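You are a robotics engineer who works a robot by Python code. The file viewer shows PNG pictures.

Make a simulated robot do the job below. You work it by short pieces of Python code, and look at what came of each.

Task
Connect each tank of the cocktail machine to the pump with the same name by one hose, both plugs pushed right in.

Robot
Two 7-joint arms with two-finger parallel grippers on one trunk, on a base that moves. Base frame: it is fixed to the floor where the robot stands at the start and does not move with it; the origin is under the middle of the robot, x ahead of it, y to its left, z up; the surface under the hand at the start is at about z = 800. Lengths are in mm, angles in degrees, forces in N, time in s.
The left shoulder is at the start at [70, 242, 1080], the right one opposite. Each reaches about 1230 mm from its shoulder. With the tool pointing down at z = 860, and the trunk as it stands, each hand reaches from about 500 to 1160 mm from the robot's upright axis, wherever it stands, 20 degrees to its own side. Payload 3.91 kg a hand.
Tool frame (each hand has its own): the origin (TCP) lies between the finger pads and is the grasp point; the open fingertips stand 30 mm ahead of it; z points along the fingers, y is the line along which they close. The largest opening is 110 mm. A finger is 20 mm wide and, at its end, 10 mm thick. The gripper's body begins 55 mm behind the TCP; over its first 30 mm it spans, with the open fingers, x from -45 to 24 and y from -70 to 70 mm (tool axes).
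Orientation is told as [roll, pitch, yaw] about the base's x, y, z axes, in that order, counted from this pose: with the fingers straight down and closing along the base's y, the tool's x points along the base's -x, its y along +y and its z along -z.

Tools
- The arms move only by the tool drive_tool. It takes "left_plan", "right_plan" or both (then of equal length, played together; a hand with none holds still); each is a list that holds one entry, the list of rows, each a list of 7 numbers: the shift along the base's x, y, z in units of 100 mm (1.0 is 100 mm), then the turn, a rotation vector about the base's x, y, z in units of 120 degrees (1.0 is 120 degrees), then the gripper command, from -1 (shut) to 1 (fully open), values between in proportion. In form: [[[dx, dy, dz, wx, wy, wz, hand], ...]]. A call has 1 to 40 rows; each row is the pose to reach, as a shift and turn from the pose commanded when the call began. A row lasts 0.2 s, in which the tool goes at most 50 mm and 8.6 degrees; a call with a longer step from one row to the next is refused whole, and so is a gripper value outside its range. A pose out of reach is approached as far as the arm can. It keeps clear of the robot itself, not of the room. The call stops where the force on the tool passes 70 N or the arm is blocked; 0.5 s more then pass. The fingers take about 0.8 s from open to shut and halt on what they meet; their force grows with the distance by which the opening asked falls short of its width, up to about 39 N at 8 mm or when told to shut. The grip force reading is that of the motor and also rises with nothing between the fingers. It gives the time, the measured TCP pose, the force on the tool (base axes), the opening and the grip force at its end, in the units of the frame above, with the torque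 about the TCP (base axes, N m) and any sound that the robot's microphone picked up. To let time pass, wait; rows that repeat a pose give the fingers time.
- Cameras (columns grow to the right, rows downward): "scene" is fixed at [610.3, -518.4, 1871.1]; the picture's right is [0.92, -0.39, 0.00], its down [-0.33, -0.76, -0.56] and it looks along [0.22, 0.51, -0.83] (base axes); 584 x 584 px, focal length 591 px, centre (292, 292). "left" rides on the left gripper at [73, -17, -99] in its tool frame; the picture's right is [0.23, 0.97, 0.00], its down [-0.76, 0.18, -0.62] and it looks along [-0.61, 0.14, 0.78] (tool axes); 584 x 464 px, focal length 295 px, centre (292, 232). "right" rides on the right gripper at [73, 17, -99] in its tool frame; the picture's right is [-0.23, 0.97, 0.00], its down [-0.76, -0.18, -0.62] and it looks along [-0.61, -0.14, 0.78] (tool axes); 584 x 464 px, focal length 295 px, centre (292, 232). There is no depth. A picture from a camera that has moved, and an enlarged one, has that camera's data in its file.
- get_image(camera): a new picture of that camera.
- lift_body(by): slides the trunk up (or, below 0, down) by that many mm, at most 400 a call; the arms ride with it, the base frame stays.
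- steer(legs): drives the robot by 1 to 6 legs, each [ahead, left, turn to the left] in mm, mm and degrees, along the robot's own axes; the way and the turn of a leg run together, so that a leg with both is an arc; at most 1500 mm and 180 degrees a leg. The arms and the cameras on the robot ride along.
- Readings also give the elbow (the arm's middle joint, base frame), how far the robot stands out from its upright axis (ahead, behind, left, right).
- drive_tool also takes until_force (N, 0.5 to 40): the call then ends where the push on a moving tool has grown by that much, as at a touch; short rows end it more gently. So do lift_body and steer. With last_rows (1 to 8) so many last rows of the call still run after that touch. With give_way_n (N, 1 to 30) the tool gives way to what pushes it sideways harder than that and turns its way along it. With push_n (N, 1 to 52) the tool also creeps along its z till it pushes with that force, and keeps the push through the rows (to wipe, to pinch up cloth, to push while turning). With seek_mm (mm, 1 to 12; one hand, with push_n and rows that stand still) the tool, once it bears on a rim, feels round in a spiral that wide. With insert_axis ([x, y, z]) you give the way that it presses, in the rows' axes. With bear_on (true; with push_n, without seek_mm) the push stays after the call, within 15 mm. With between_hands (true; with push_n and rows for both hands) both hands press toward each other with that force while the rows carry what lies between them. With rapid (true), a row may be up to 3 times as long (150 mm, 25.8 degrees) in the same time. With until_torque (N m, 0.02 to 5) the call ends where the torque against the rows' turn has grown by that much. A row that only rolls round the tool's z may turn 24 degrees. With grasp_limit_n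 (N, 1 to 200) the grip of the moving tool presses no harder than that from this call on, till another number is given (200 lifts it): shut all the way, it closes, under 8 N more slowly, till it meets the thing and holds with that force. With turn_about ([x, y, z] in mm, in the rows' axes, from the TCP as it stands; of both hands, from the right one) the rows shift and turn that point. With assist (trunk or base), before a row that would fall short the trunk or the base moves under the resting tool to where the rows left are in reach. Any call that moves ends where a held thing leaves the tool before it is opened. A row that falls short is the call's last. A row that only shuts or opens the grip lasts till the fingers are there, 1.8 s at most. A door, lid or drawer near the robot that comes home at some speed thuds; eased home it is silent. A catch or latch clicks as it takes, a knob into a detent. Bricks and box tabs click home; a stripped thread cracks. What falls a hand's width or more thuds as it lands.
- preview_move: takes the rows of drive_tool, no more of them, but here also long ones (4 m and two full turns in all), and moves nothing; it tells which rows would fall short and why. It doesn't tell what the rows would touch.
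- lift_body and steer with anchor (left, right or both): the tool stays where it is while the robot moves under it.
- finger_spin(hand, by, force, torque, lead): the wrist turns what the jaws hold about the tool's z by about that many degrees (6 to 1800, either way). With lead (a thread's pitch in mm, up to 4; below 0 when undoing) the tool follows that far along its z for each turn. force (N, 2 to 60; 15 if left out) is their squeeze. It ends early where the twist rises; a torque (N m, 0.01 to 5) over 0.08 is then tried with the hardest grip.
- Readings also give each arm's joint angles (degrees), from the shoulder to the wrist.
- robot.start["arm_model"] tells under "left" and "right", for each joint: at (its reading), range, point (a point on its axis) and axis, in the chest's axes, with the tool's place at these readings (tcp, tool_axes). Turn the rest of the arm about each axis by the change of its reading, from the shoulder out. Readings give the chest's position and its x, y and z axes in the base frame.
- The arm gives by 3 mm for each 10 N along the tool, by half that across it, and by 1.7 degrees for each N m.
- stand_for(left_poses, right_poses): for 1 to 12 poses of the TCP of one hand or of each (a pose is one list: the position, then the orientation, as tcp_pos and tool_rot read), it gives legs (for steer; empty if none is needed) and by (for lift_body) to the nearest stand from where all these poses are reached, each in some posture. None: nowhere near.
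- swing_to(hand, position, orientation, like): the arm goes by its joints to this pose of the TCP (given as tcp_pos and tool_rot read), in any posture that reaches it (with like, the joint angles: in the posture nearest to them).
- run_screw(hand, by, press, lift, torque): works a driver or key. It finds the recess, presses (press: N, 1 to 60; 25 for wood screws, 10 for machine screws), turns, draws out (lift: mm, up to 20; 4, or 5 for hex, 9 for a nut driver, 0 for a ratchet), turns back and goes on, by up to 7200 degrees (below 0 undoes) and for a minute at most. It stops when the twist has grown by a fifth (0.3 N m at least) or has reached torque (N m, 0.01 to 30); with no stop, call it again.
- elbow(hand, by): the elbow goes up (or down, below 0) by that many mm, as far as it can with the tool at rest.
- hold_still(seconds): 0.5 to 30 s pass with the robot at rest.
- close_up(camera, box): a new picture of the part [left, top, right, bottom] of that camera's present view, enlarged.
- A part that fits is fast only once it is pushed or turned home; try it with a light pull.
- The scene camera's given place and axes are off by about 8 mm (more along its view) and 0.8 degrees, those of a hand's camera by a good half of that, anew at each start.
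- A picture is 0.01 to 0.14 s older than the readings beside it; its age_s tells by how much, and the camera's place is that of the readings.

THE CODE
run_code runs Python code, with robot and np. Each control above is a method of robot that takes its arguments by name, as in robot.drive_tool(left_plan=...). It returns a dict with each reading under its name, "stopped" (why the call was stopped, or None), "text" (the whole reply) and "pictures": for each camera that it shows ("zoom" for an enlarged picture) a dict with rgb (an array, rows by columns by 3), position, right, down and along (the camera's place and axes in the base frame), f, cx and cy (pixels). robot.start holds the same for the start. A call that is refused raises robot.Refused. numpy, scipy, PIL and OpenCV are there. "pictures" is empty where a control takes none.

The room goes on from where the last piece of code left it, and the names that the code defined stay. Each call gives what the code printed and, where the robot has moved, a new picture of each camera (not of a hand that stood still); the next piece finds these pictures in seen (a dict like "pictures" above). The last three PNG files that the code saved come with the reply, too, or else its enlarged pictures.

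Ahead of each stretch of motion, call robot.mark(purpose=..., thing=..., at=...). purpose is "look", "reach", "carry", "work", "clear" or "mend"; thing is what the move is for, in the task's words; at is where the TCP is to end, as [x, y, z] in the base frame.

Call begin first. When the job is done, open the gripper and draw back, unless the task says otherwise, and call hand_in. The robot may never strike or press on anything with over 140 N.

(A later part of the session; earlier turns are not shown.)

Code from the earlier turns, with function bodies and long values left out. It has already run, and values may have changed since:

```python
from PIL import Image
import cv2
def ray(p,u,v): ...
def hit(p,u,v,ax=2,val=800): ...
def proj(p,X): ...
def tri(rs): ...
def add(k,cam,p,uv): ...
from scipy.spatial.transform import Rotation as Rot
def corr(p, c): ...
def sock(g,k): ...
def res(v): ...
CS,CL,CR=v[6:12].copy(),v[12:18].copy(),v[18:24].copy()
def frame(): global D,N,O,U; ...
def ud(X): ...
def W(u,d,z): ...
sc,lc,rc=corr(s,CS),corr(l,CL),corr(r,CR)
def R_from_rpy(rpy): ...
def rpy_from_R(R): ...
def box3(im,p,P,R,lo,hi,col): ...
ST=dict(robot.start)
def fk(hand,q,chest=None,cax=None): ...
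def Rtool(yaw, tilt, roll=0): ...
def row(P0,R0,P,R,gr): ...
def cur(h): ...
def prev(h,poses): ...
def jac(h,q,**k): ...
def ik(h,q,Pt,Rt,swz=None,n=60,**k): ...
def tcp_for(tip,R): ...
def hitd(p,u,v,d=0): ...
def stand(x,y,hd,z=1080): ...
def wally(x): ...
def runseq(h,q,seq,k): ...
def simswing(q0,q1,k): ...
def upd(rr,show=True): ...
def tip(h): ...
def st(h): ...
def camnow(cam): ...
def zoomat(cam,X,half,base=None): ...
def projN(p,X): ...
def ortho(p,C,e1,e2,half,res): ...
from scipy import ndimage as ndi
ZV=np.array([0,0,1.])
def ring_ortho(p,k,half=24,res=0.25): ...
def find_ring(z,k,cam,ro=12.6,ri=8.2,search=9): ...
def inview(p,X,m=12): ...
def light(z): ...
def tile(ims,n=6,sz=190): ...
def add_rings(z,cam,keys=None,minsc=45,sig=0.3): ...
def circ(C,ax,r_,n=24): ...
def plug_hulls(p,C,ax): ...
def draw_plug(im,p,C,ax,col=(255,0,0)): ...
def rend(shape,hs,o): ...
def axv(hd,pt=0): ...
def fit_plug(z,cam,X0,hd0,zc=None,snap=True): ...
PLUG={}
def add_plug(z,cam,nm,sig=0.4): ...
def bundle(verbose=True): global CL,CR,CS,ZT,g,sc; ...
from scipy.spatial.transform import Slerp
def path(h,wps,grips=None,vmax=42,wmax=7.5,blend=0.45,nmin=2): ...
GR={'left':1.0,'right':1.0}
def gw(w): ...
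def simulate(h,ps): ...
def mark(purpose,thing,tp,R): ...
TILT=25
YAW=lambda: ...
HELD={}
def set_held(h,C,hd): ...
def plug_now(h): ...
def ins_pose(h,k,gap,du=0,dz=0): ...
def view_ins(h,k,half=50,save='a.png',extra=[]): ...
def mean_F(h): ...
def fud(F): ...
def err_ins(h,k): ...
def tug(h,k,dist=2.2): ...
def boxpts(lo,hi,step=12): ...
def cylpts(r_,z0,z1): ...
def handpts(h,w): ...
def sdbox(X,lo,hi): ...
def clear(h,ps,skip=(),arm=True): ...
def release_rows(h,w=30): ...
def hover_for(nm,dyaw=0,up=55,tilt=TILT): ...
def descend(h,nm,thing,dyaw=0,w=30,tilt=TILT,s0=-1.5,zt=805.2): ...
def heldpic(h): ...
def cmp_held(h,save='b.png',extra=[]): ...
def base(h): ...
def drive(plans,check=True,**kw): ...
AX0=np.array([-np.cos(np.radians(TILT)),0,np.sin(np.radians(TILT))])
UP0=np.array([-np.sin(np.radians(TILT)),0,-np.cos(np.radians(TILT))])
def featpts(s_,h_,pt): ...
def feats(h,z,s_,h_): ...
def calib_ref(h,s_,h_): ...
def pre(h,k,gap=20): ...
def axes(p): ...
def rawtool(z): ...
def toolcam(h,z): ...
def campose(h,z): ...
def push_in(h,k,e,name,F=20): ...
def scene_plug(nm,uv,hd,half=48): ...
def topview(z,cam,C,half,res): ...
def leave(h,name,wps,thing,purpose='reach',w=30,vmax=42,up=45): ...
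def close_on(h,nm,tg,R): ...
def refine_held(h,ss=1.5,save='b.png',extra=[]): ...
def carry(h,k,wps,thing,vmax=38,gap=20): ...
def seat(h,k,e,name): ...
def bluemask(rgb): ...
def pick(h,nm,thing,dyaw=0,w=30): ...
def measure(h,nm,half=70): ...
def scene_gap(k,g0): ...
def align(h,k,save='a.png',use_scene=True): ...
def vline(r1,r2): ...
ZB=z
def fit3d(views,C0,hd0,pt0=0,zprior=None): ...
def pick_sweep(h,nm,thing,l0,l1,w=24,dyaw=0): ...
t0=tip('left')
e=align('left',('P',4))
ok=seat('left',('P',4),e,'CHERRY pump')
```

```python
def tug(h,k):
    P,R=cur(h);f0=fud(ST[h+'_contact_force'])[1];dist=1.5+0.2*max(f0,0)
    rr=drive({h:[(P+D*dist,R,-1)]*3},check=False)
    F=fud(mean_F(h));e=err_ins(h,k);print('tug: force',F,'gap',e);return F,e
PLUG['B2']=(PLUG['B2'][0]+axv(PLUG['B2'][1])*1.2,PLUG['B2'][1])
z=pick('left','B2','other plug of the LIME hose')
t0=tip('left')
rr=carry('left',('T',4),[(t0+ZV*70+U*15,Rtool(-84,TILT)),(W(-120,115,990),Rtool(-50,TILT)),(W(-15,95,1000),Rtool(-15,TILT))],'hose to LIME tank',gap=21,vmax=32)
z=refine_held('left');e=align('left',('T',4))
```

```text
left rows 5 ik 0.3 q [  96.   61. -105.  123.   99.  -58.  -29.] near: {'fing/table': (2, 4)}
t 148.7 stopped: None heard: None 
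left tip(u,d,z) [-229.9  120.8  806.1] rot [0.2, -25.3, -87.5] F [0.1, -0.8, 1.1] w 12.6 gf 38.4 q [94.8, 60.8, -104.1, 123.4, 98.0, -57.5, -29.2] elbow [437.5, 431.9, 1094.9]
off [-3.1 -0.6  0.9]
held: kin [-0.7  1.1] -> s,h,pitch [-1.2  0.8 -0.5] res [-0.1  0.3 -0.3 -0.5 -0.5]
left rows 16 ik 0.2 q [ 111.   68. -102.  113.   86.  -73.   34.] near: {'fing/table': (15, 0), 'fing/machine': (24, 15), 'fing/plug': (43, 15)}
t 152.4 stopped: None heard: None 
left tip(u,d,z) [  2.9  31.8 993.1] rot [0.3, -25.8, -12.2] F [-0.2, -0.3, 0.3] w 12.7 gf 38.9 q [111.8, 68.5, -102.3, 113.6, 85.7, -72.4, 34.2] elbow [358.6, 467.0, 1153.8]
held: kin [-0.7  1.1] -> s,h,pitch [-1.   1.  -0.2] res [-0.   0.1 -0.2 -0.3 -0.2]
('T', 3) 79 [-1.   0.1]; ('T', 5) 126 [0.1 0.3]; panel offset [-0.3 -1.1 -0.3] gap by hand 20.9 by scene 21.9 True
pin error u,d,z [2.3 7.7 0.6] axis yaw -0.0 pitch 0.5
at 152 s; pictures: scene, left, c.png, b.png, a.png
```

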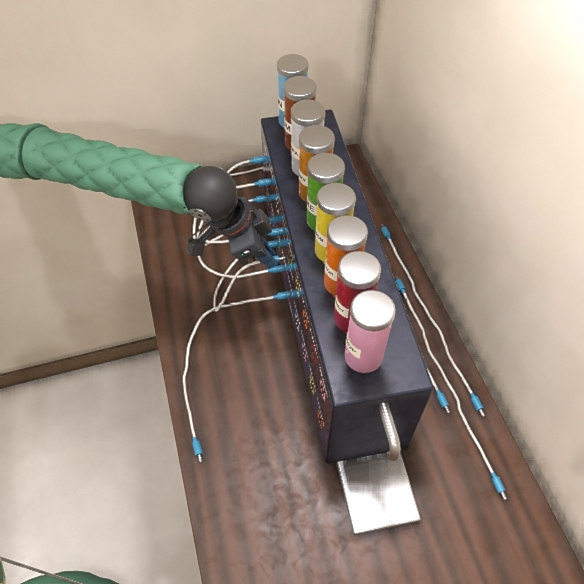

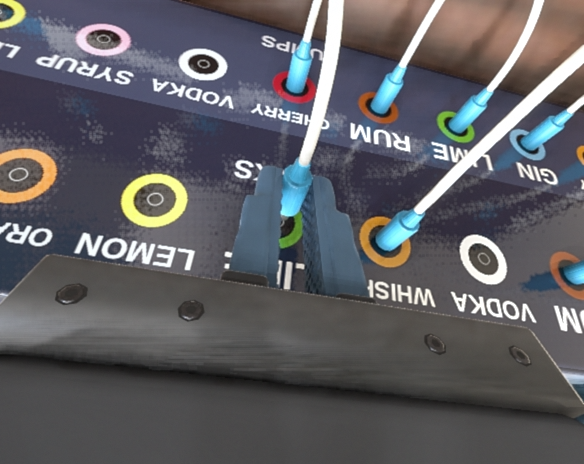

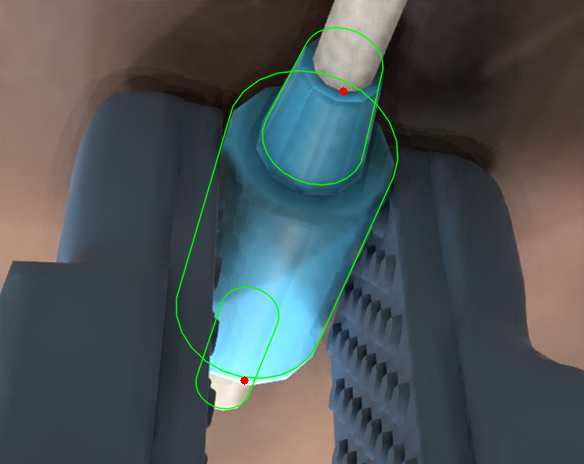

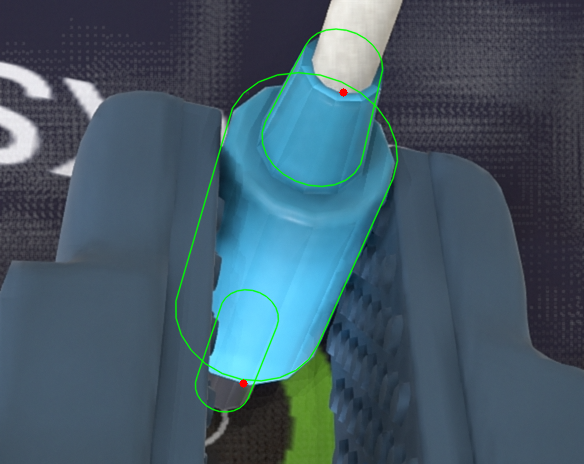

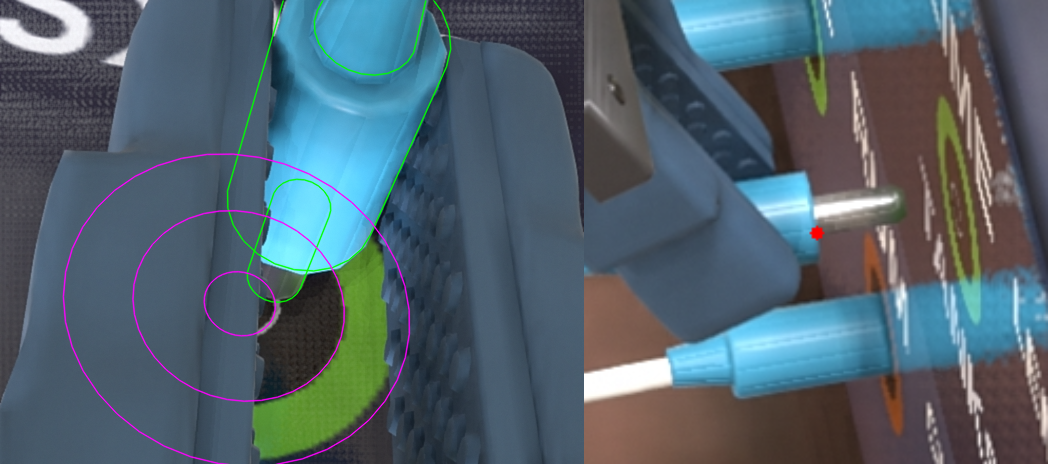

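```python
ok=seat('left',('T',4),e,'LIME tank')
a_,b_=scene_plug('F1',(150,190),173);Image.fromarray(np.hstack([cv2.resize(a_,(584,584)),b_])).save('b.png')
for dy,ro in [(-15,0),(-22,0),(-28,0),(-22,-5),(-22,5)]:
    C,hd=PLUG['F1'];R=Rtool(hd+dy,TILT,ro);tg=C-axv(hd+dy)*1;tg[2]=805.2
    print(dy,ro,end=' ');clear('left',[(tcp_for(tg,R),R,gw(34))],arm=False)
```

```text
t 155.1 stopped: stopped in row 11 (left hand): the force on the tool changed by as much as was asked; the  heard: snap 
left tip(u,d,z) [  0.    9.6 992.8] rot [0.4, -24.8, -11.7] F [-5.0, 4.6, -0.5] w 12.7 gf 39.6 q [111.5, 65.9, -102.7, 110.7, 86.3, -72.5, 34.2] elbow [380.8, 458.0, 1161.6]
front face vs socket [ 0.1 -2.6  0.5] F [ 3.5  5.8 -0.5]
t 155.7 stopped: None heard: None 
left tip(u,d,z) [ -0.1   9.6 992.5] rot [0.3, -25.8, -11.5] F [2.8, 4.3, -1.4] w 12.7 gf 39.3 q [111.5, 66.3, -102.6, 111.3, 85.5, -71.9, 34.9] elbow [376.3, 459.7, 1162.1]
tug: force [ 4.2 -1.3  0. ] gap [ 0.1 -2.5  0.4]
SEATED ('T', 4)
Traceback (most recent call last):
  File "code54", line 3, in <module>
    a_,b_=scene_plug('F1',(150,190),173);Image.fromarray(np.hstack([cv2.resize(a_,(584,584)),b_])).save('b.png')
          ~~~~~~~~~~^^^^^^^^^^^^^^^^^^^^
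  File "code32", line 7, in scene_plug
    PLUG[nm]=(f_['C'],f_['hd']);print(nm,ud(f_['C']),round(f_['hd'],1),round(f_['cost'],3))
              ~~^^^^^
TypeError: 'NoneType' object is not subscriptable
at 156 s; pictures: scene, left, 336_zoom.png
```

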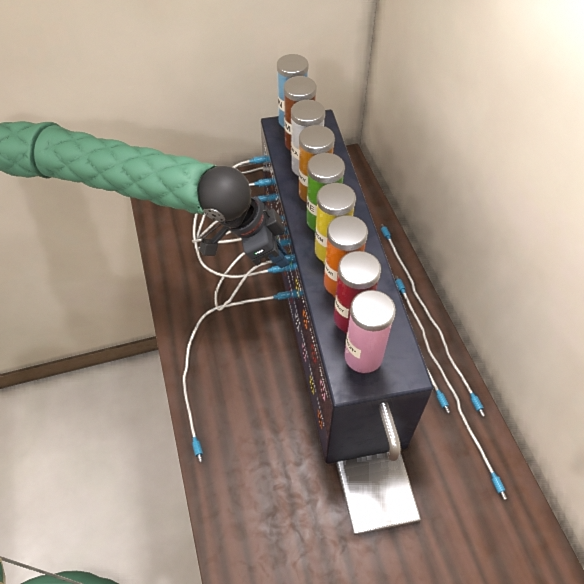

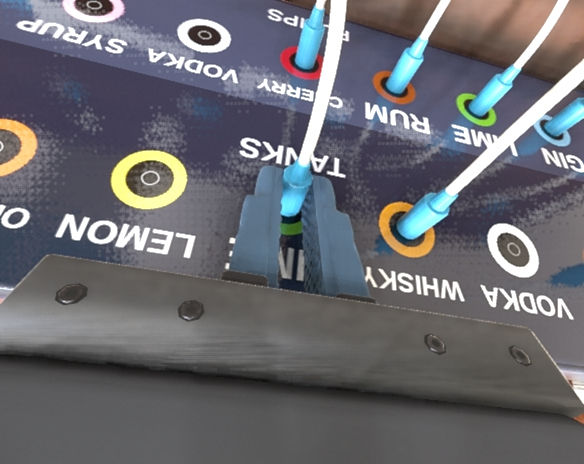

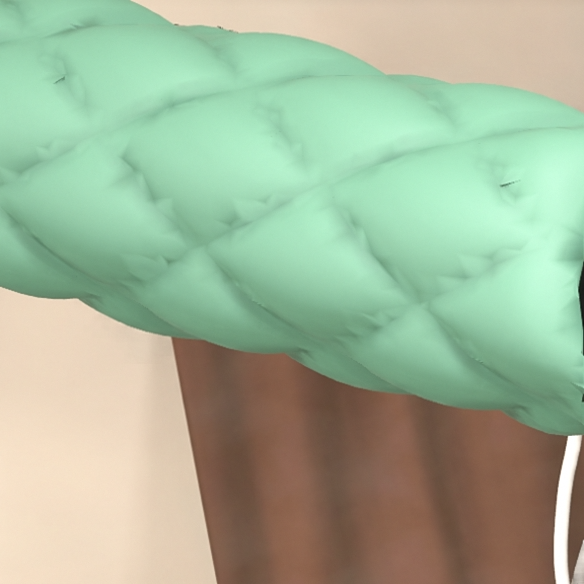

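```python
print(ud(PLUG['F1'][0]),PLUG['F1'][1])
p=corr(ZB,CS);fl=[hit(p,*uv,val=0) for uv in [(0,304),(543,171)]];print('baseboard foot',fl,[wally(x[0])-x[1] for x in fl])
# baseboard top: front edge above the foot, back edge on the wall
n_=np.cross(fl[1]-fl[0],ZV);n_/=np.linalg.norm(n_)
o,d_=ray(p,270,198);t=((fl[0]-o)@n_)/(d_@n_);top=o+t*d_;bk=hit(p,270,188,val=top[2]);print('top',top,'thick',abs((bk-top)@n_),'wall vs model',bk[1]-wally(bk[0]))
for dy,ro in [(-15,0),(-22,0),(-28,0),(-22,-5),(-22,5)]:
    C,hd=PLUG['F1'];R=Rtool(hd+dy,TILT,ro);tg=C-axv(hd+dy)*1;tg[2]=805.2
    print(dy,ro,end=' ');clear('left',[(tcp_for(tg,R),R,gw(34))],arm=False)
```

```text
[423.7 277.6 807. ] 173.1834597908093
baseboard foot [array([ 16.9, 706.7,   0. ]), array([566.1, 640.2,   0. ])] [np.float64(16.196319934290386), np.float64(15.185179196308127)]
top [306.1 671.7  74.6] thick 11.651369811355062 wall vs model -3.923087656675307
-15 0 left rows 1 ik 0 q [ 112.   66. -103.  111.   86.  -72.   35.] near: {'body/lwall': (3, 0), 'cam/lwall': (43, 0), 'fing/table': (1, 0), 'fing/lwall': (18, 0)}
-22 0 left rows 1 ik 0 q [ 112.   66. -103.  111.   86.  -72.   35.] near: {'body/lwall': (7, 0), 'fing/table': (1, 0), 'fing/lwall': (20, 0)}
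-28 0 left rows 1 ik 0 q [ 112.   66. -103.  111.   86.  -72.   35.] near: {'body/lwall': (11, 0), 'fing/table': (1, 0), 'fing/lwall': (22, 0)}
-22 -5 left rows 1 ik 0 q [ 112.   66. -103.  111.   86.  -72.   35.] near: {'body/lwall': (14, 0), 'fing/table': (-1, 0), 'fing/lwall': (22, 0)}
-22 5 left rows 1 ik 0 q [ 112.   66. -103.  111.   86.  -72.   35.] near: {'body/lwall': (0, 0), 'fing/table': (-1, 0), 'fing/lwall': (18, 0)}
at 156 s; pictures: none, as the robot has not moved
```

```python
def wally(x): return 651-0.123*(x-569)
C,hd=PLUG['F1'];R=Rtool(hd-22,TILT);a=axv(hd-22);ll=np.cross(ZV,a)
hv=C-a*16+ll*14+ZV*55
rr=leave('left','LIME tank',[(W(150,210,1045),Rtool(40,TILT)),(W(330,275,945),Rtool(105,TILT)),(hv,R)],'hose for VODKA',w=58)
v1=measure('left','F1');Image.fromarray(v1).save('a.png')
```

```text
left rows 25 ik 0.1 q [ 108.   80. -112.   83.   82. -108.  152.] near: {'body/machine': (42, 0), 'fing/machine': (11, 0), 'fing/tanks': (36, 0), 'fing/plug': (8, 0), 'body/lwall': (22, 24), 'fing/lwall': (23, 24), 'arm/lwall': (44, 24)}
t 156.8 stopped: None heard: None 
left tip(u,d,z) [ -0.9  11.3 992.9] rot [0.2, -25.8, -11.4] F [0.0, -0.6, 0.4] w 30.6 gf 0.1 q [111.4, 66.3, -102.6, 111.3, 85.6, -71.9, 34.8] elbow [376.3, 459.7, 1162.1]
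t 162.2 stopped: None heard: None 
left tip(u,d,z) [405.8 268.5 862. ] rot [0.1, -25.9, 150.9] F [-0.9, 0.2, 0.6] w 57.5 gf 0.1 q [105.6, 79.5, -110.0, 82.4, 81.3, -108.3, 151.7] elbow [269.2, 503.2, 1102.6]
F1 left was [423.7 277.6 807. ] 173.2 cam [426.1 276.2 807. ] 179.5 cost 0.131 cmd-cam [ 1.9 -1.4  1.7] read-cam [ 0.7 -1.2  1.5]
at 162 s; pictures: scene, left, a.png
```

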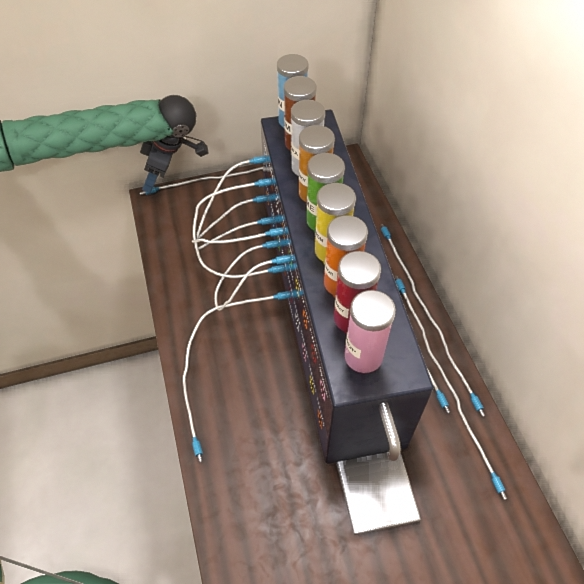

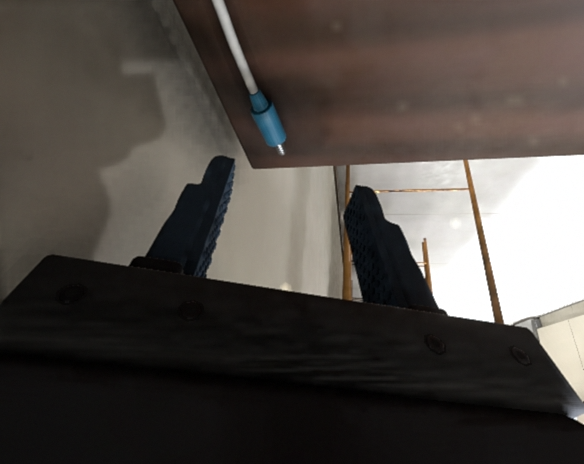

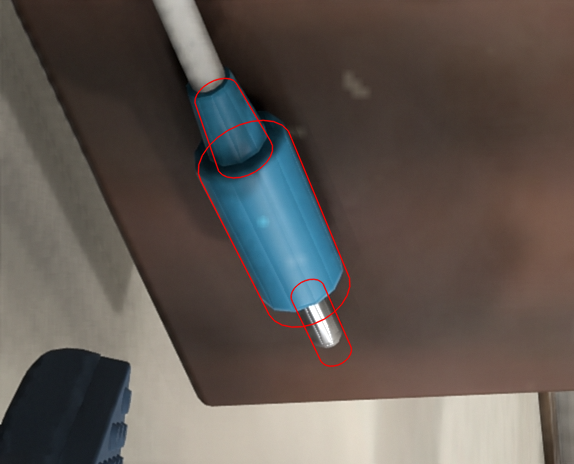

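```python
C,hd=PLUG['F1'];C=C-axv(hd)*1.0;R=Rtool(154,TILT);a=axv(154);ll=np.cross(ZV,a)
tg=C-a*4+ll*11;tg[2]=805.3;h='left'
ps=path(h,[(tg+ZV*18,R),(tg+ZV*0.6,R)],[gw(58)]*2,vmax=20);best=clear(h,ps)
assert min(v_[0] for k_,v_ in best.items() if k_!=('fing','table'))>=8
mark('reach','hose for VODKA',tg,R)
P=tcp_for(tg,R);drive({h:ps+[(P,R,gw(58)),(P,R,gw(40)),(P,R,gw(24)),(P,R,-1),(P,R,-1)]});print('off',ud(tip(h))-ud(tg))
Pc,Rc=campose(h,camnow(h));t_=(tip(h)+(Pc+Rc[:,2]*30)+tg)/3
HELD[h]=dict(c=np.array([0,0,30.])+AX0*1.5+UP0*(806.7-t_[2]),ax=AX0.copy())
zs=zoomat('scene',tip('left'),48)
z=refine_held(h,ss=3.5,save='c.png',extra=[zs['rgb']])
```

```text
left rows 5 ik 0.2 q [ 102.   79. -112.   80.   83. -103.  154.] near: {'body/lwall': (11, 3), 'fing/lwall': (14, 4), 'arm/lwall': (31, 4), 'fing/table': (2, 4)}
t 165.7 stopped: None heard: None 
left tip(u,d,z) [412.7 274.6 805.4] rot [0.0, -25.4, 153.8] F [-0.5, -0.2, -0.3] w 12.3 gf 39.0 q [100.5, 79.5, -110.1, 80.9, 82.4, -103.2, 154.2] elbow [272.0, 504.3, 1091.2]
off [-1.5  1.5  0.1]
held: kin [1.5 1.9] -> s,h,pitch [ 3.3  1.8 -0.9] res [-0.3  0.4  0.5 -0.2 -0.9]
at 166 s; pictures: scene, left, c.png
```

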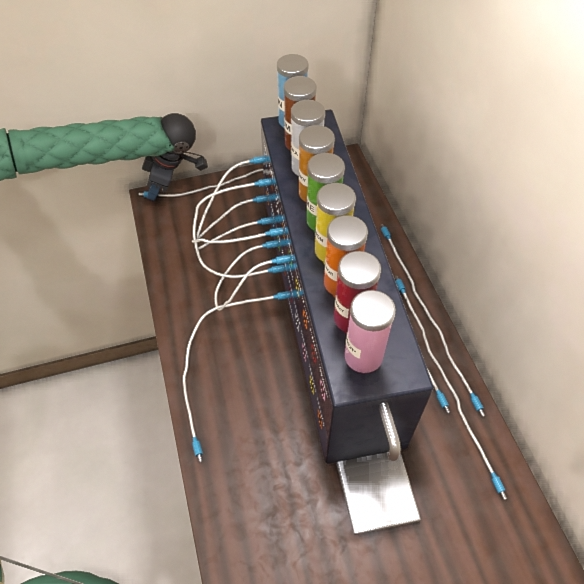

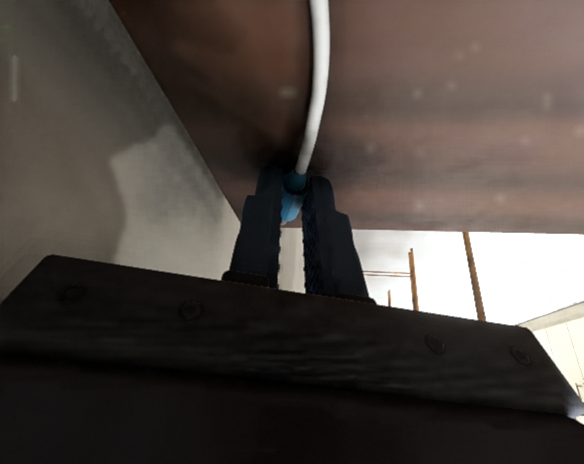

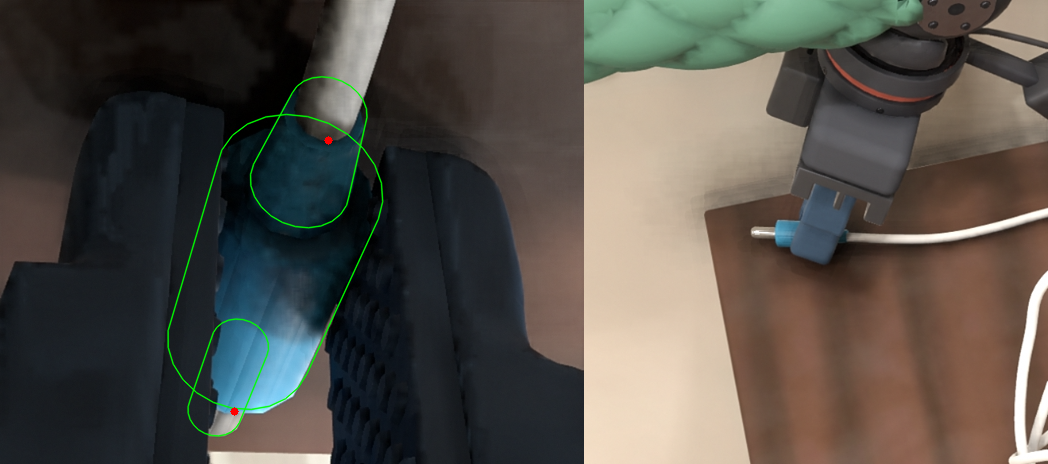

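```python
t0=tip('left')
wps=[(W(398,280,875),Rtool(140,TILT)),(W(395,270,1040),Rtool(55,28)),(W(385,215,1310),Rtool(0,36))]
ps=path('left',wps,vmax=34);best=clear('left',ps)
mark('carry','hose to VODKA pump',*pre('left',('P',5)));rr=drive({'left':ps})
```

```text
left rows 24 ik 0.2 q [129.  80. -87.  81.  89. -96.   1.] near: {'body/lwall': (17, 0), 'fing/table': (15, 0), 'fing/lwall': (40, 0), 'arm/lwall': (40, 0)}
t 171.0 stopped: None heard: None 
left tip(u,d,z) [ 382.3  215.3 1309.6] rot [0.0, -36.2, -0.1] F [0.4, -0.3, 0.2] w 12.3 gf 39.0 q [129.8, 81.1, -87.3, 82.4, 89.7, -95.9, 1.1] elbow [230.0, 509.7, 1157.0]
at 171 s; pictures: scene, left
```

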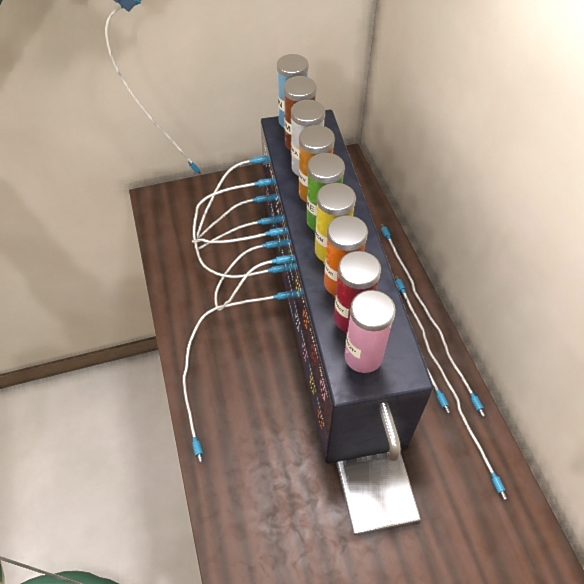

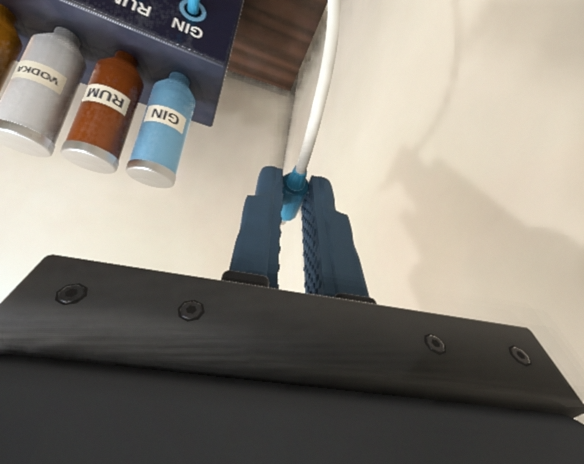

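```python
import time
def blobs(pic=None,lo=25,hi=400):
    sn=pic or camnow('scene');M=bluemask(sn['rgb']);lab,n=ndi.label(M);out=[]
    for i in range(1,n+1):
        yy,xx=np.nonzero(lab==i)
        if lo<len(yy)<hi: out.append((xx.mean()+.5,yy.mean()+.5,len(yy)))
    return out
for i in range(6):
    sn=camnow('scene')
    for u_,v_,n_ in blobs(sn):
        if u_<245 and v_<230 and v_>100: print(i,round(u_),round(v_),n_,ud(hit(sc,u_,v_,val=860)),ud(hit(sc,u_,v_,val=890)))
    time.sleep(0.3)
Image.fromarray(sn['rgb']).save('a.png')
```

```text
0 100 181 40 [426.8 387.4 860. ] [394.1 379.8 890. ]
1 172 178 48 [402.  216.4 860. ] [370.  213.8 890. ]
2 134 188 54 [387.7 307.8 860. ] [356.1 302.5 890. ]
3 100 182 39 [424.1 387.9 860. ] [391.5 380.3 890. ]
4 164 179 47 [404.1 235.3 860. ] [372.  232.1 890. ]
5 142 187 54 [385.2 288.2 860. ] [353.7 283.4 890. ]
at 177 s; pictures: a.png
```

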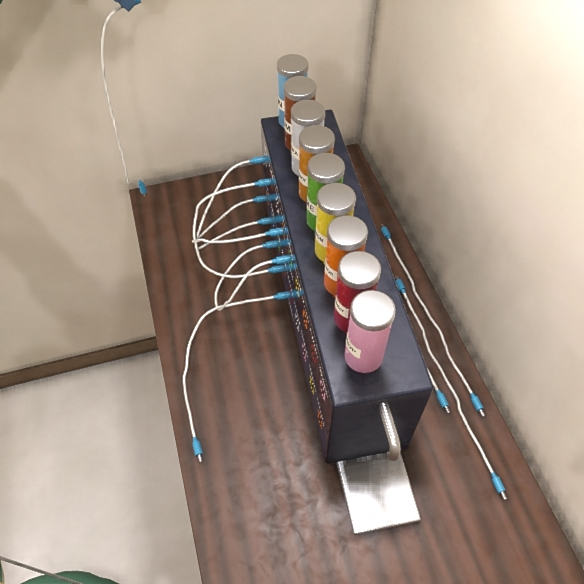

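```python
def retime(h,ps,vmax,ramp=6.4,wmax=7.0,start=None):
    P0,R0=start or base(h);Ps=np.array([P0]+[p_[0] for p_ in ps]);Rr=Rot.from_matrix(np.array([R0]+[p_[1] for p_ in ps]));G=np.array([GR[h]]+[p_[2] for p_ in ps])
    dl=np.maximum(np.maximum(np.linalg.norm(np.diff(Ps,axis=0),axis=1)/vmax,np.degrees((Rr[1:]*Rr[:-1].inv()).magnitude())/wmax),1e-4);c=np.r_[0,np.cumsum(dl)];L=c[-1]
    n=int(np.ceil(max(L,ramp)+ramp));t=np.linspace(0,n,20*n+1);v_=np.minimum(np.minimum(t,n-t)/ramp,1);x=np.cumsum(v_);x=x/x[-1]*L;sl=Slerp(c,Rr)
    return [(np.array([np.interp(s_,c,Ps[:,i]) for i in range(3)]),sl(min(s_,L)).as_matrix(),float(np.interp(s_,c,G))) for s_ in x[20::20]]
Rh=Rtool(-8,36)
ps=retime('left',path('left',[(W(150,255,1325),Rtool(-4,36)),(W(-250,225,1320),Rh),(W(-420,62,1295),Rh)],vmax=12,blend=0.5),42)
best=clear('left',ps)
rr=drive({'left':ps})
for i in range(5):
    sn=camnow('scene')
    for u_,v_,n_ in blobs(sn):
        if 150<u_<330 and v_>465: print(i,round(u_),round(v_),n_,ud(hit(sc,u_,v_,val=860)))
    time.sleep(0.1)
```

```text
left rows 28 ik 0.3 q [130.  30. -88. 111.  96. -88.  75.] near: {}
t 187.1 stopped: None heard: None 
left tip(u,d,z) [-421.6   61.4 1292.4] rot [0.0, -36.1, -8.1] F [0.5, 0.9, -0.6] w 12.2 gf 38.6 q [132.2, 31.2, -90.2, 112.2, 96.4, -85.9, 74.6] elbow [499.5, 226.3, 1400.4]
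0 240 509 58 [-404.5  165.3  860. ]
1 265 505 48 [-405.5  122.7  860. ]
2 276 514 56 [-423.6  106.7  860. ]
3 259 527 69 [-439.1  137.7  860. ]
4 235 529 64 [-434.4  176.8  860. ]
at 188 s; pictures: scene, left
```

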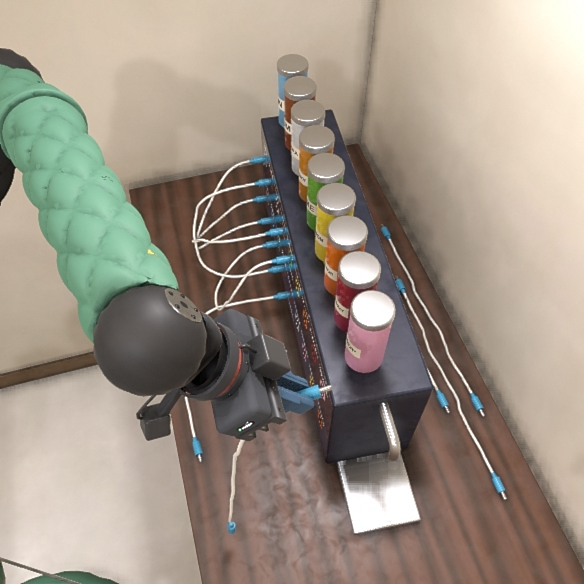

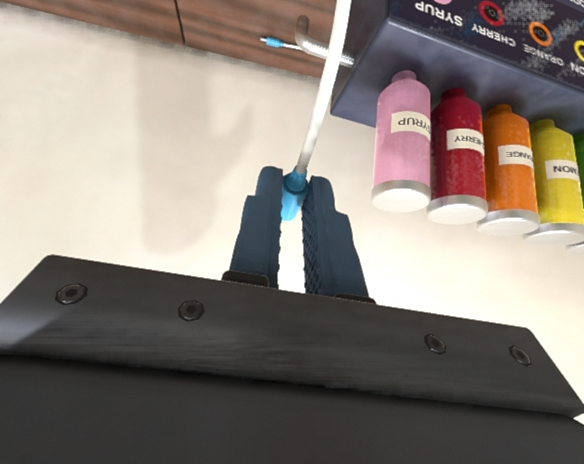

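```python
h='left';k=('P',5);tg,R=pre(h,k,21)
ps=path(h,[(W(-415,64,1245),Rtool(-8,35)),(W(-340,72,1165),Rtool(-8,33)),(W(-125,85,935),Rtool(-11,27)),(tg+D*35-U*6,R),(tg,R)],vmax=8)
ps=retime(h,ps,24,ramp=5);best=clear(h,ps);assert min(v_[0] for v_ in best.values())>5
mark('carry','hose to VODKA pump',tg,R);rr=drive({h:ps})
z=refine_held('left',ss=3.5);e=align('left',k)
```

```text
left rows 30 ik 0.3 q [ 107.   65. -110.  120.   75.  -64.   47.] near: {'body/plug': (23, 29), 'fing/machine': (28, 29), 'body/machine': (40, 29), 'fing/plug': (44, 29)}
t 195.6 stopped: None heard: None 
left tip(u,d,z) [-70.3  37.3 872.8] rot [-0.1, -26.2, -12.0] F [0.2, 0.1, 0.2] w 12.2 gf 39.2 q [106.5, 65.0, -109.8, 119.9, 74.2, -63.2, 47.2] elbow [394.0, 455.1, 1137.5]
held: kin [1.5 1.9] -> s,h,pitch [ 3.3  1.9 -0.3] res [-0.1  0.1  0.5  0.  -0.3]
('P', 4) 62 [-0.4  1.2]; ('P', 6) 137 [0.7 1.2]; panel offset [ 0.3 -1.2  0.6] gap by hand 21.9 by scene 21.4 True
pin error u,d,z [-0.2  7.5 -0.3] axis yaw -0.1 pitch 0.9
at 196 s; pictures: scene, left, b.png, a.png
```

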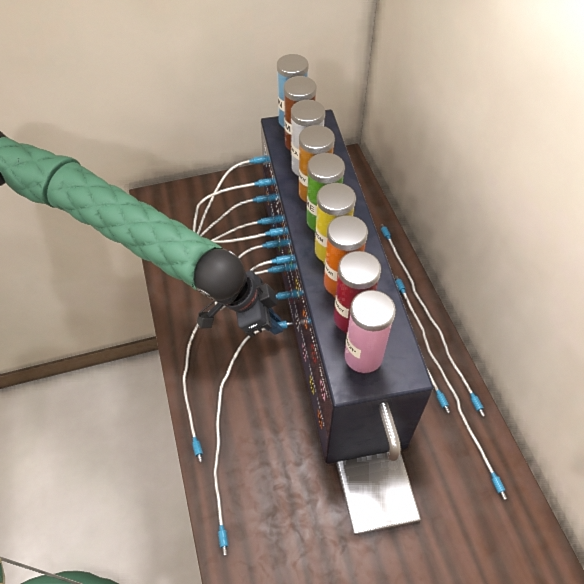

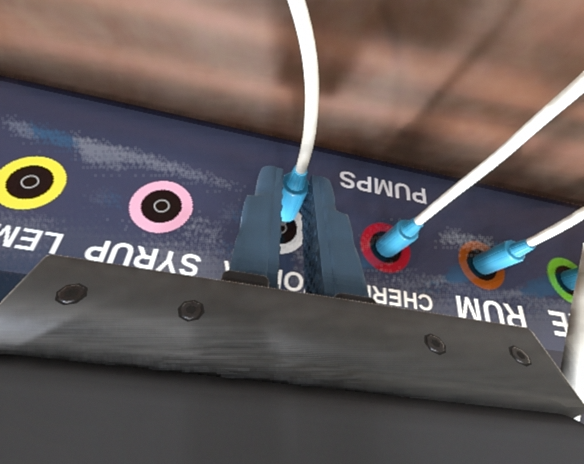

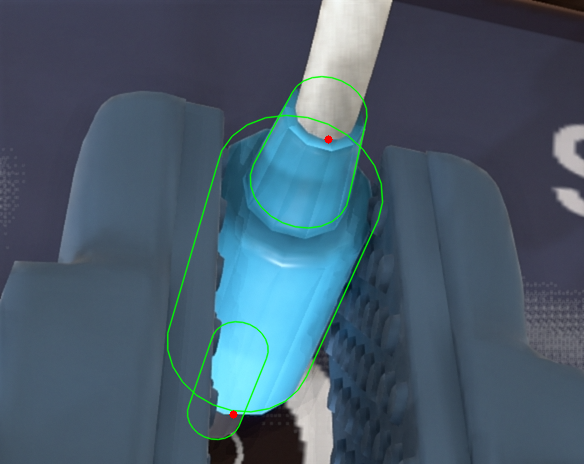

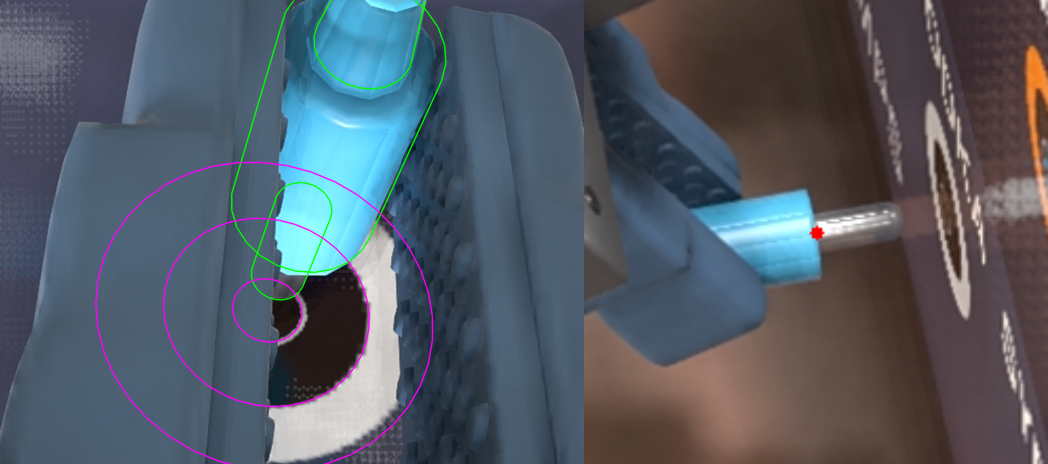

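```python
e[2]+=0.3
ok=seat('left',('P',5),e,'VODKA pump')
if ok:
    b=[x for x in blobs() if 190<x[0]<270 and x[1]>500][0]
    a_,b_=scene_plug('F2',b[:2],-100)
    hv,R=hover_for('F2')
    rr=leave('left','VODKA pump',[(W(-240,140,925),Rtool(-55,TILT)),(hv,R)],'other plug of the VODKA hose')
    v1=measure('left','F2');Image.fromarray(v1).save('a.png')
```

```text
t 198.4 stopped: stopped in row 11 (left hand): the force on the tool changed by as much as was asked; the  heard: snap 
left tip(u,d,z) [-69.   16.1 872.6] rot [-0.4, -24.9, -12.0] F [-5.0, 0.6, -0.8] w 12.2 gf 38.6 q [106.7, 62.7, -110.0, 116.7, 76.6, -63.1, 45.7] elbow [411.6, 442.3, 1145.9]
front face vs socket [ 0.9 -0.4  1.7] F [-0.4  5.  -0.8]
t 199.1 stopped: None heard: None 
left tip(u,d,z) [-68.9  16.1 872.3] rot [-0.2, -25.8, -12.1] F [-0.7, -2.0, -2.4] w 12.2 gf 39.2 q [106.6, 63.0, -110.0, 117.1, 75.7, -62.7, 46.1] elbow [408.7, 443.2, 1144.5]
tug: force [-2.2  0.9 -2.2] gap [ 1.  -0.3  1.6]
SEATED ('P', 5)
F2 [-426.2  203.   807. ] -104.5 0.03
left rows 16 ik 0.1 q [ 101.   45. -104.  133.  101.  -57.  -21.] near: {'body/machine': (27, 0), 'body/plug': (9, 0), 'fing/machine': (17, 0), 'fing/plug': (7, 0)}
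t 199.7 stopped: None heard: None 
left tip(u,d,z) [-68.2  16.9 873.2] rot [-0.4, -26.2, -12.0] F [0.9, -0.1, 0.3] w 30.3 gf 0.0 q [106.6, 63.2, -109.9, 117.2, 75.4, -62.3, 46.2] elbow [406.2, 445.0, 1147.1]
t 204.1 stopped: None heard: None 
left tip(u,d,z) [-413.   202.8  860.5] rot [0.4, -25.7, -104.5] F [0.0, 0.7, -0.9] w 30.3 gf 0.1 q [101.0, 45.4, -103.9, 133.5, 99.6, -55.7, -20.7] elbow [538.7, 338.4, 1146.0]
F2 left was [-426.2  203.   807. ] -104.5 cam [-422.7  201.7  807. ] -103.9 cost 0.091 cmd-cam [ 1.1 -0.9  1.9] read-cam [1.  0.2 0.7]
at 204 s; pictures: scene, left, a.png
```

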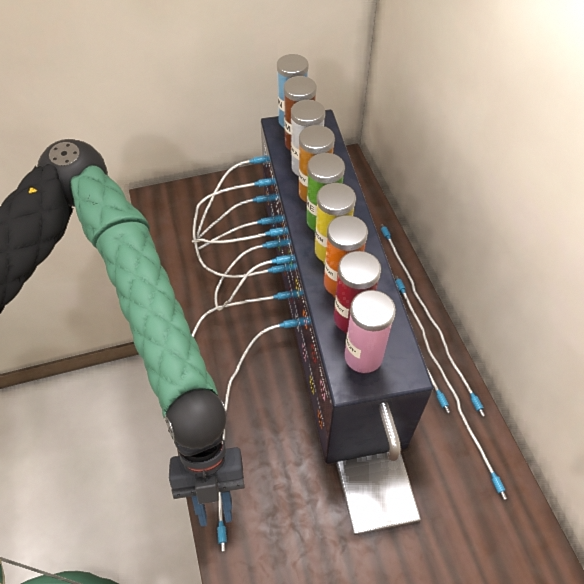

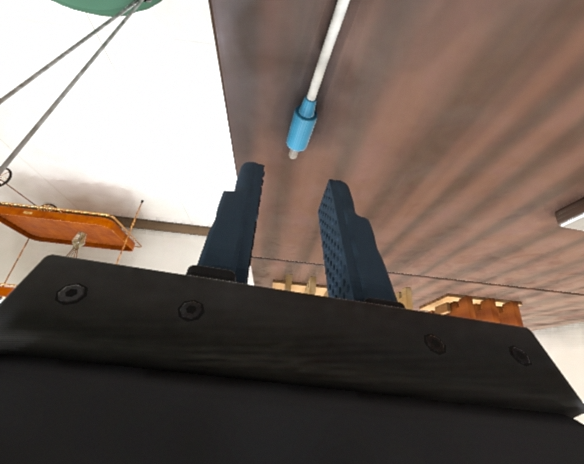

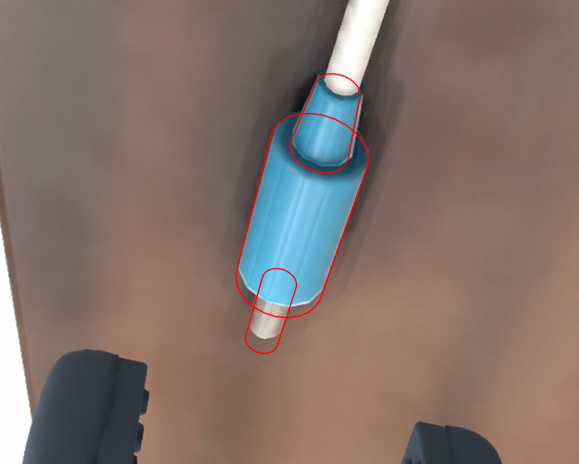

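```python
def tug(h,k):
    P,R=cur(h);f0=fud(ST[h+'_contact_force'])[1];dist=1.9+0.22*max(f0,0)
    rr=drive({h:[(P+D*dist,R,-1)]*3},check=False)
    F=fud(mean_F(h));e=err_ins(h,k);print('tug: force',F,'gap',e);return F,e
PLUG['F2']=(PLUG['F2'][0]+axv(PLUG['F2'][1])*0.8,PLUG['F2'][1])
z=pick('left','F2','other plug of the VODKA hose')
t0=tip('left')
rr=carry('left',('T',2),[(t0+ZV*65+U*25,Rtool(-100,TILT)),(W(-220,160,1000),Rtool(-65,TILT)),(W(0,115,1070),Rtool(-25,TILT)),(W(138,88,1030),Rtool(-12,TILT))],'hose to VODKA tank',gap=21,vmax=36)
z=refine_held('left');e=align('left',('T',2))
```

```text
left rows 5 ik 0.3 q [  97.   43. -107.  132.   94.  -53.  -18.] near: {'fing/table': (2, 4)}
t 206.2 stopped: None heard: None 
left tip(u,d,z) [-424.6  200.9  806.2] rot [0.1, -25.7, -103.9] F [0.4, 0.6, 0.3] w 12.2 gf 39.4 q [97.5, 43.4, -107.0, 132.5, 93.5, -52.8, -18.6] elbow [555.1, 325.2, 1119.0]
off [-2.4 -0.2  1. ]
held: kin [0.1 0.8] -> s,h,pitch [ 0.3  0.4 -1.5] res [-0.4  0.6  0.1 -0.5 -1.5]
left rows 22 ik 0.2 q [ 115.   74. -107.  103.   90.  -70.   18.] near: {'fing/table': (16, 0), 'fing/machine': (26, 21), 'fing/plug': (44, 21)}
t 211.7 stopped: None heard: None 
left tip(u,d,z) [138.3  34.5 992.7] rot [-0.1, -26.7, -12.0] F [0.2, -0.6, -0.5] w 12.2 gf 39.1 q [114.9, 74.2, -106.4, 103.8, 89.9, -69.9, 18.1] elbow [309.5, 488.5, 1142.0]
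held: kin [0.1 0.8] -> s,h,pitch [ 0.1  0.7 -0.3] res [-0.1  0.1 -0.  -0.1 -0.3]
('T', 1) 44 [-0.7 -0.2]; ('T', 3) 81 [-0.1 -0.4]; panel offset [-0.3 -0.6 -0.6] gap by hand 21.8 by scene 20.7 True
pin error u,d,z [-1.2  6.9 -0.9] axis yaw 0.0 pitch 1.4
at 212 s; pictures: scene, left, c.png, b.png, a.png
```

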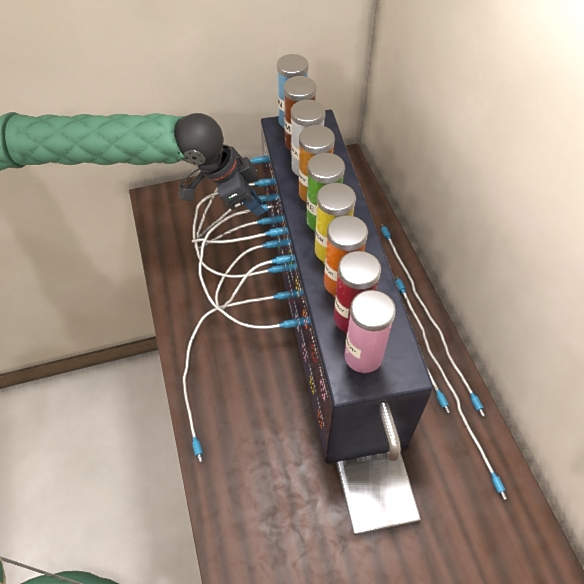

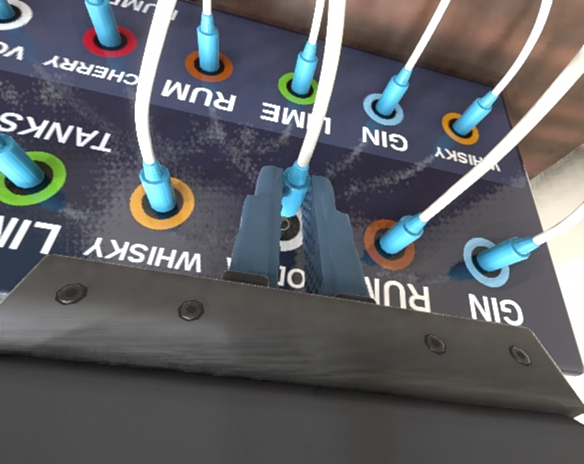

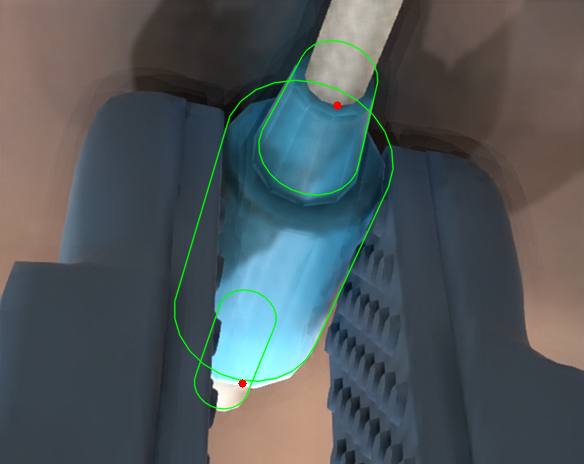

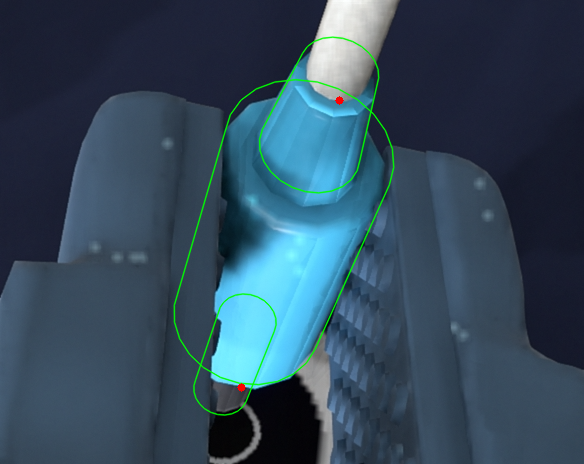

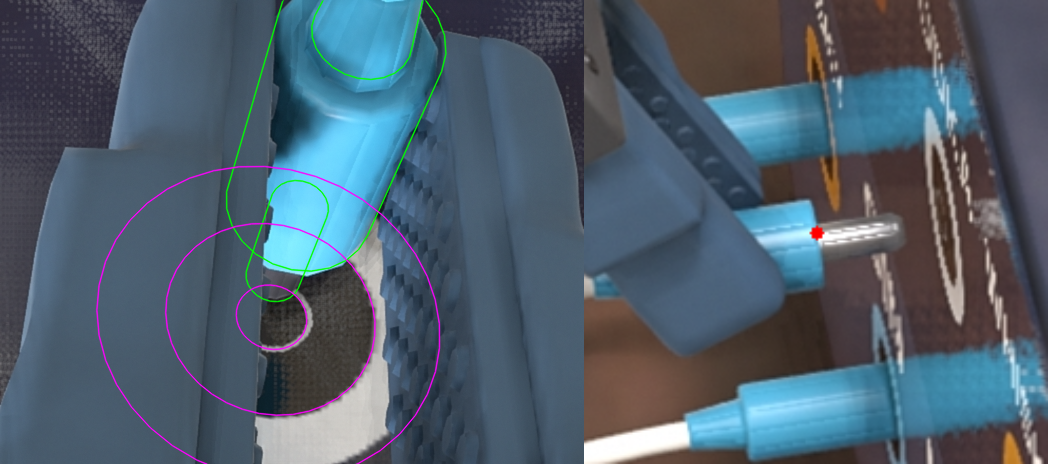

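```python
e[2]+=0.4
ok=seat('left',('T',2),e,'VODKA tank')
np.set_printoptions(precision=1)
C,hd=PLUG['H2'];hv,R=hover_for('H2')
wR=[(W(-560,-200,1080),Rtool(-60,15)),(hv+ZV*50,Rtool(hd,TILT)),(hv,R)]
psR=path('right',wR,[gw(70),gw(34),gw(30)]);bR=clear('right',psR)
tgH=C.copy();tgH[2]=805.2;clear('right',psR+[(tcp_for(tgH,R),R,gw(30))])
t0=tip('left');P,R0=base('left')
psL=path('left',[(t0-R0[:,2]*45+D*10,R0),(W(230,230,1130),Rtool(-8,TILT))],[gw(30),1.0]);clear('left',psL)
print(robot.preview_move(right_plan=[[row(*base('right'),P_,R_,g_) for P_,R_,g_ in psR]])['text'])
```

```text
t 214.4 stopped: stopped in row 11 (left hand): the force on the tool changed by as much as was asked; the  heard: snap 
left tip(u,d,z) [140.1  14.3 995. ] rot [0.2, -25.9, -12.1] F [-6.0, 0.3, -0.2] w 12.2 gf 38.9 q [113.7, 71.7, -105.7, 100.8, 90.4, -70.3, 17.5] elbow [331.3, 482.5, 1146.8]
front face vs socket [0.3 0.9 2.7] F [-0.9  5.9 -0.2]
t 215.2 stopped: None heard: None 
left tip(u,d,z) [140.3  13.9 994. ] rot [-0.1, -26.9, -11.8] F [3.9, 0.5, -1.9] w 12.2 gf 38.9 q [113.6, 72.3, -105.4, 101.4, 90.1, -69.4, 17.8] elbow [328.0, 483.4, 1144.3]
tug: force [ 0.4 -2.6 -2.1] gap [0.5 0.6 2. ]
SEATED ('T', 2)
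right rows 17 ik 0.2 q [  97.   10. -107.   53.  -92.  100.  -43.] near: {'cam/machine': (42, 11), 'arm/bwall': (38, 15), 'body/bwall': (41, 16), 'arm/machine': (36, 16)}
right rows 18 ik 0.2 q [  94.   11. -108.   54.  -93.   97.  -42.] near: {'cam/machine': (42, 11), 'arm/bwall': (38, 15), 'body/bwall': (41, 16), 'arm/machine': (36, 16), 'fing/table': (1, 17), 'arm/spout': (41, 17)}
left rows 9 ik 0.2 q [128.  90. -97. 108.  95. -94.  11.] near: {'fing/machine': (14, 0), 'fing/tanks': (39, 0), 'fing/plug': (2, 0)}
every row is in reach
at 215 s; pictures: scene, left
```

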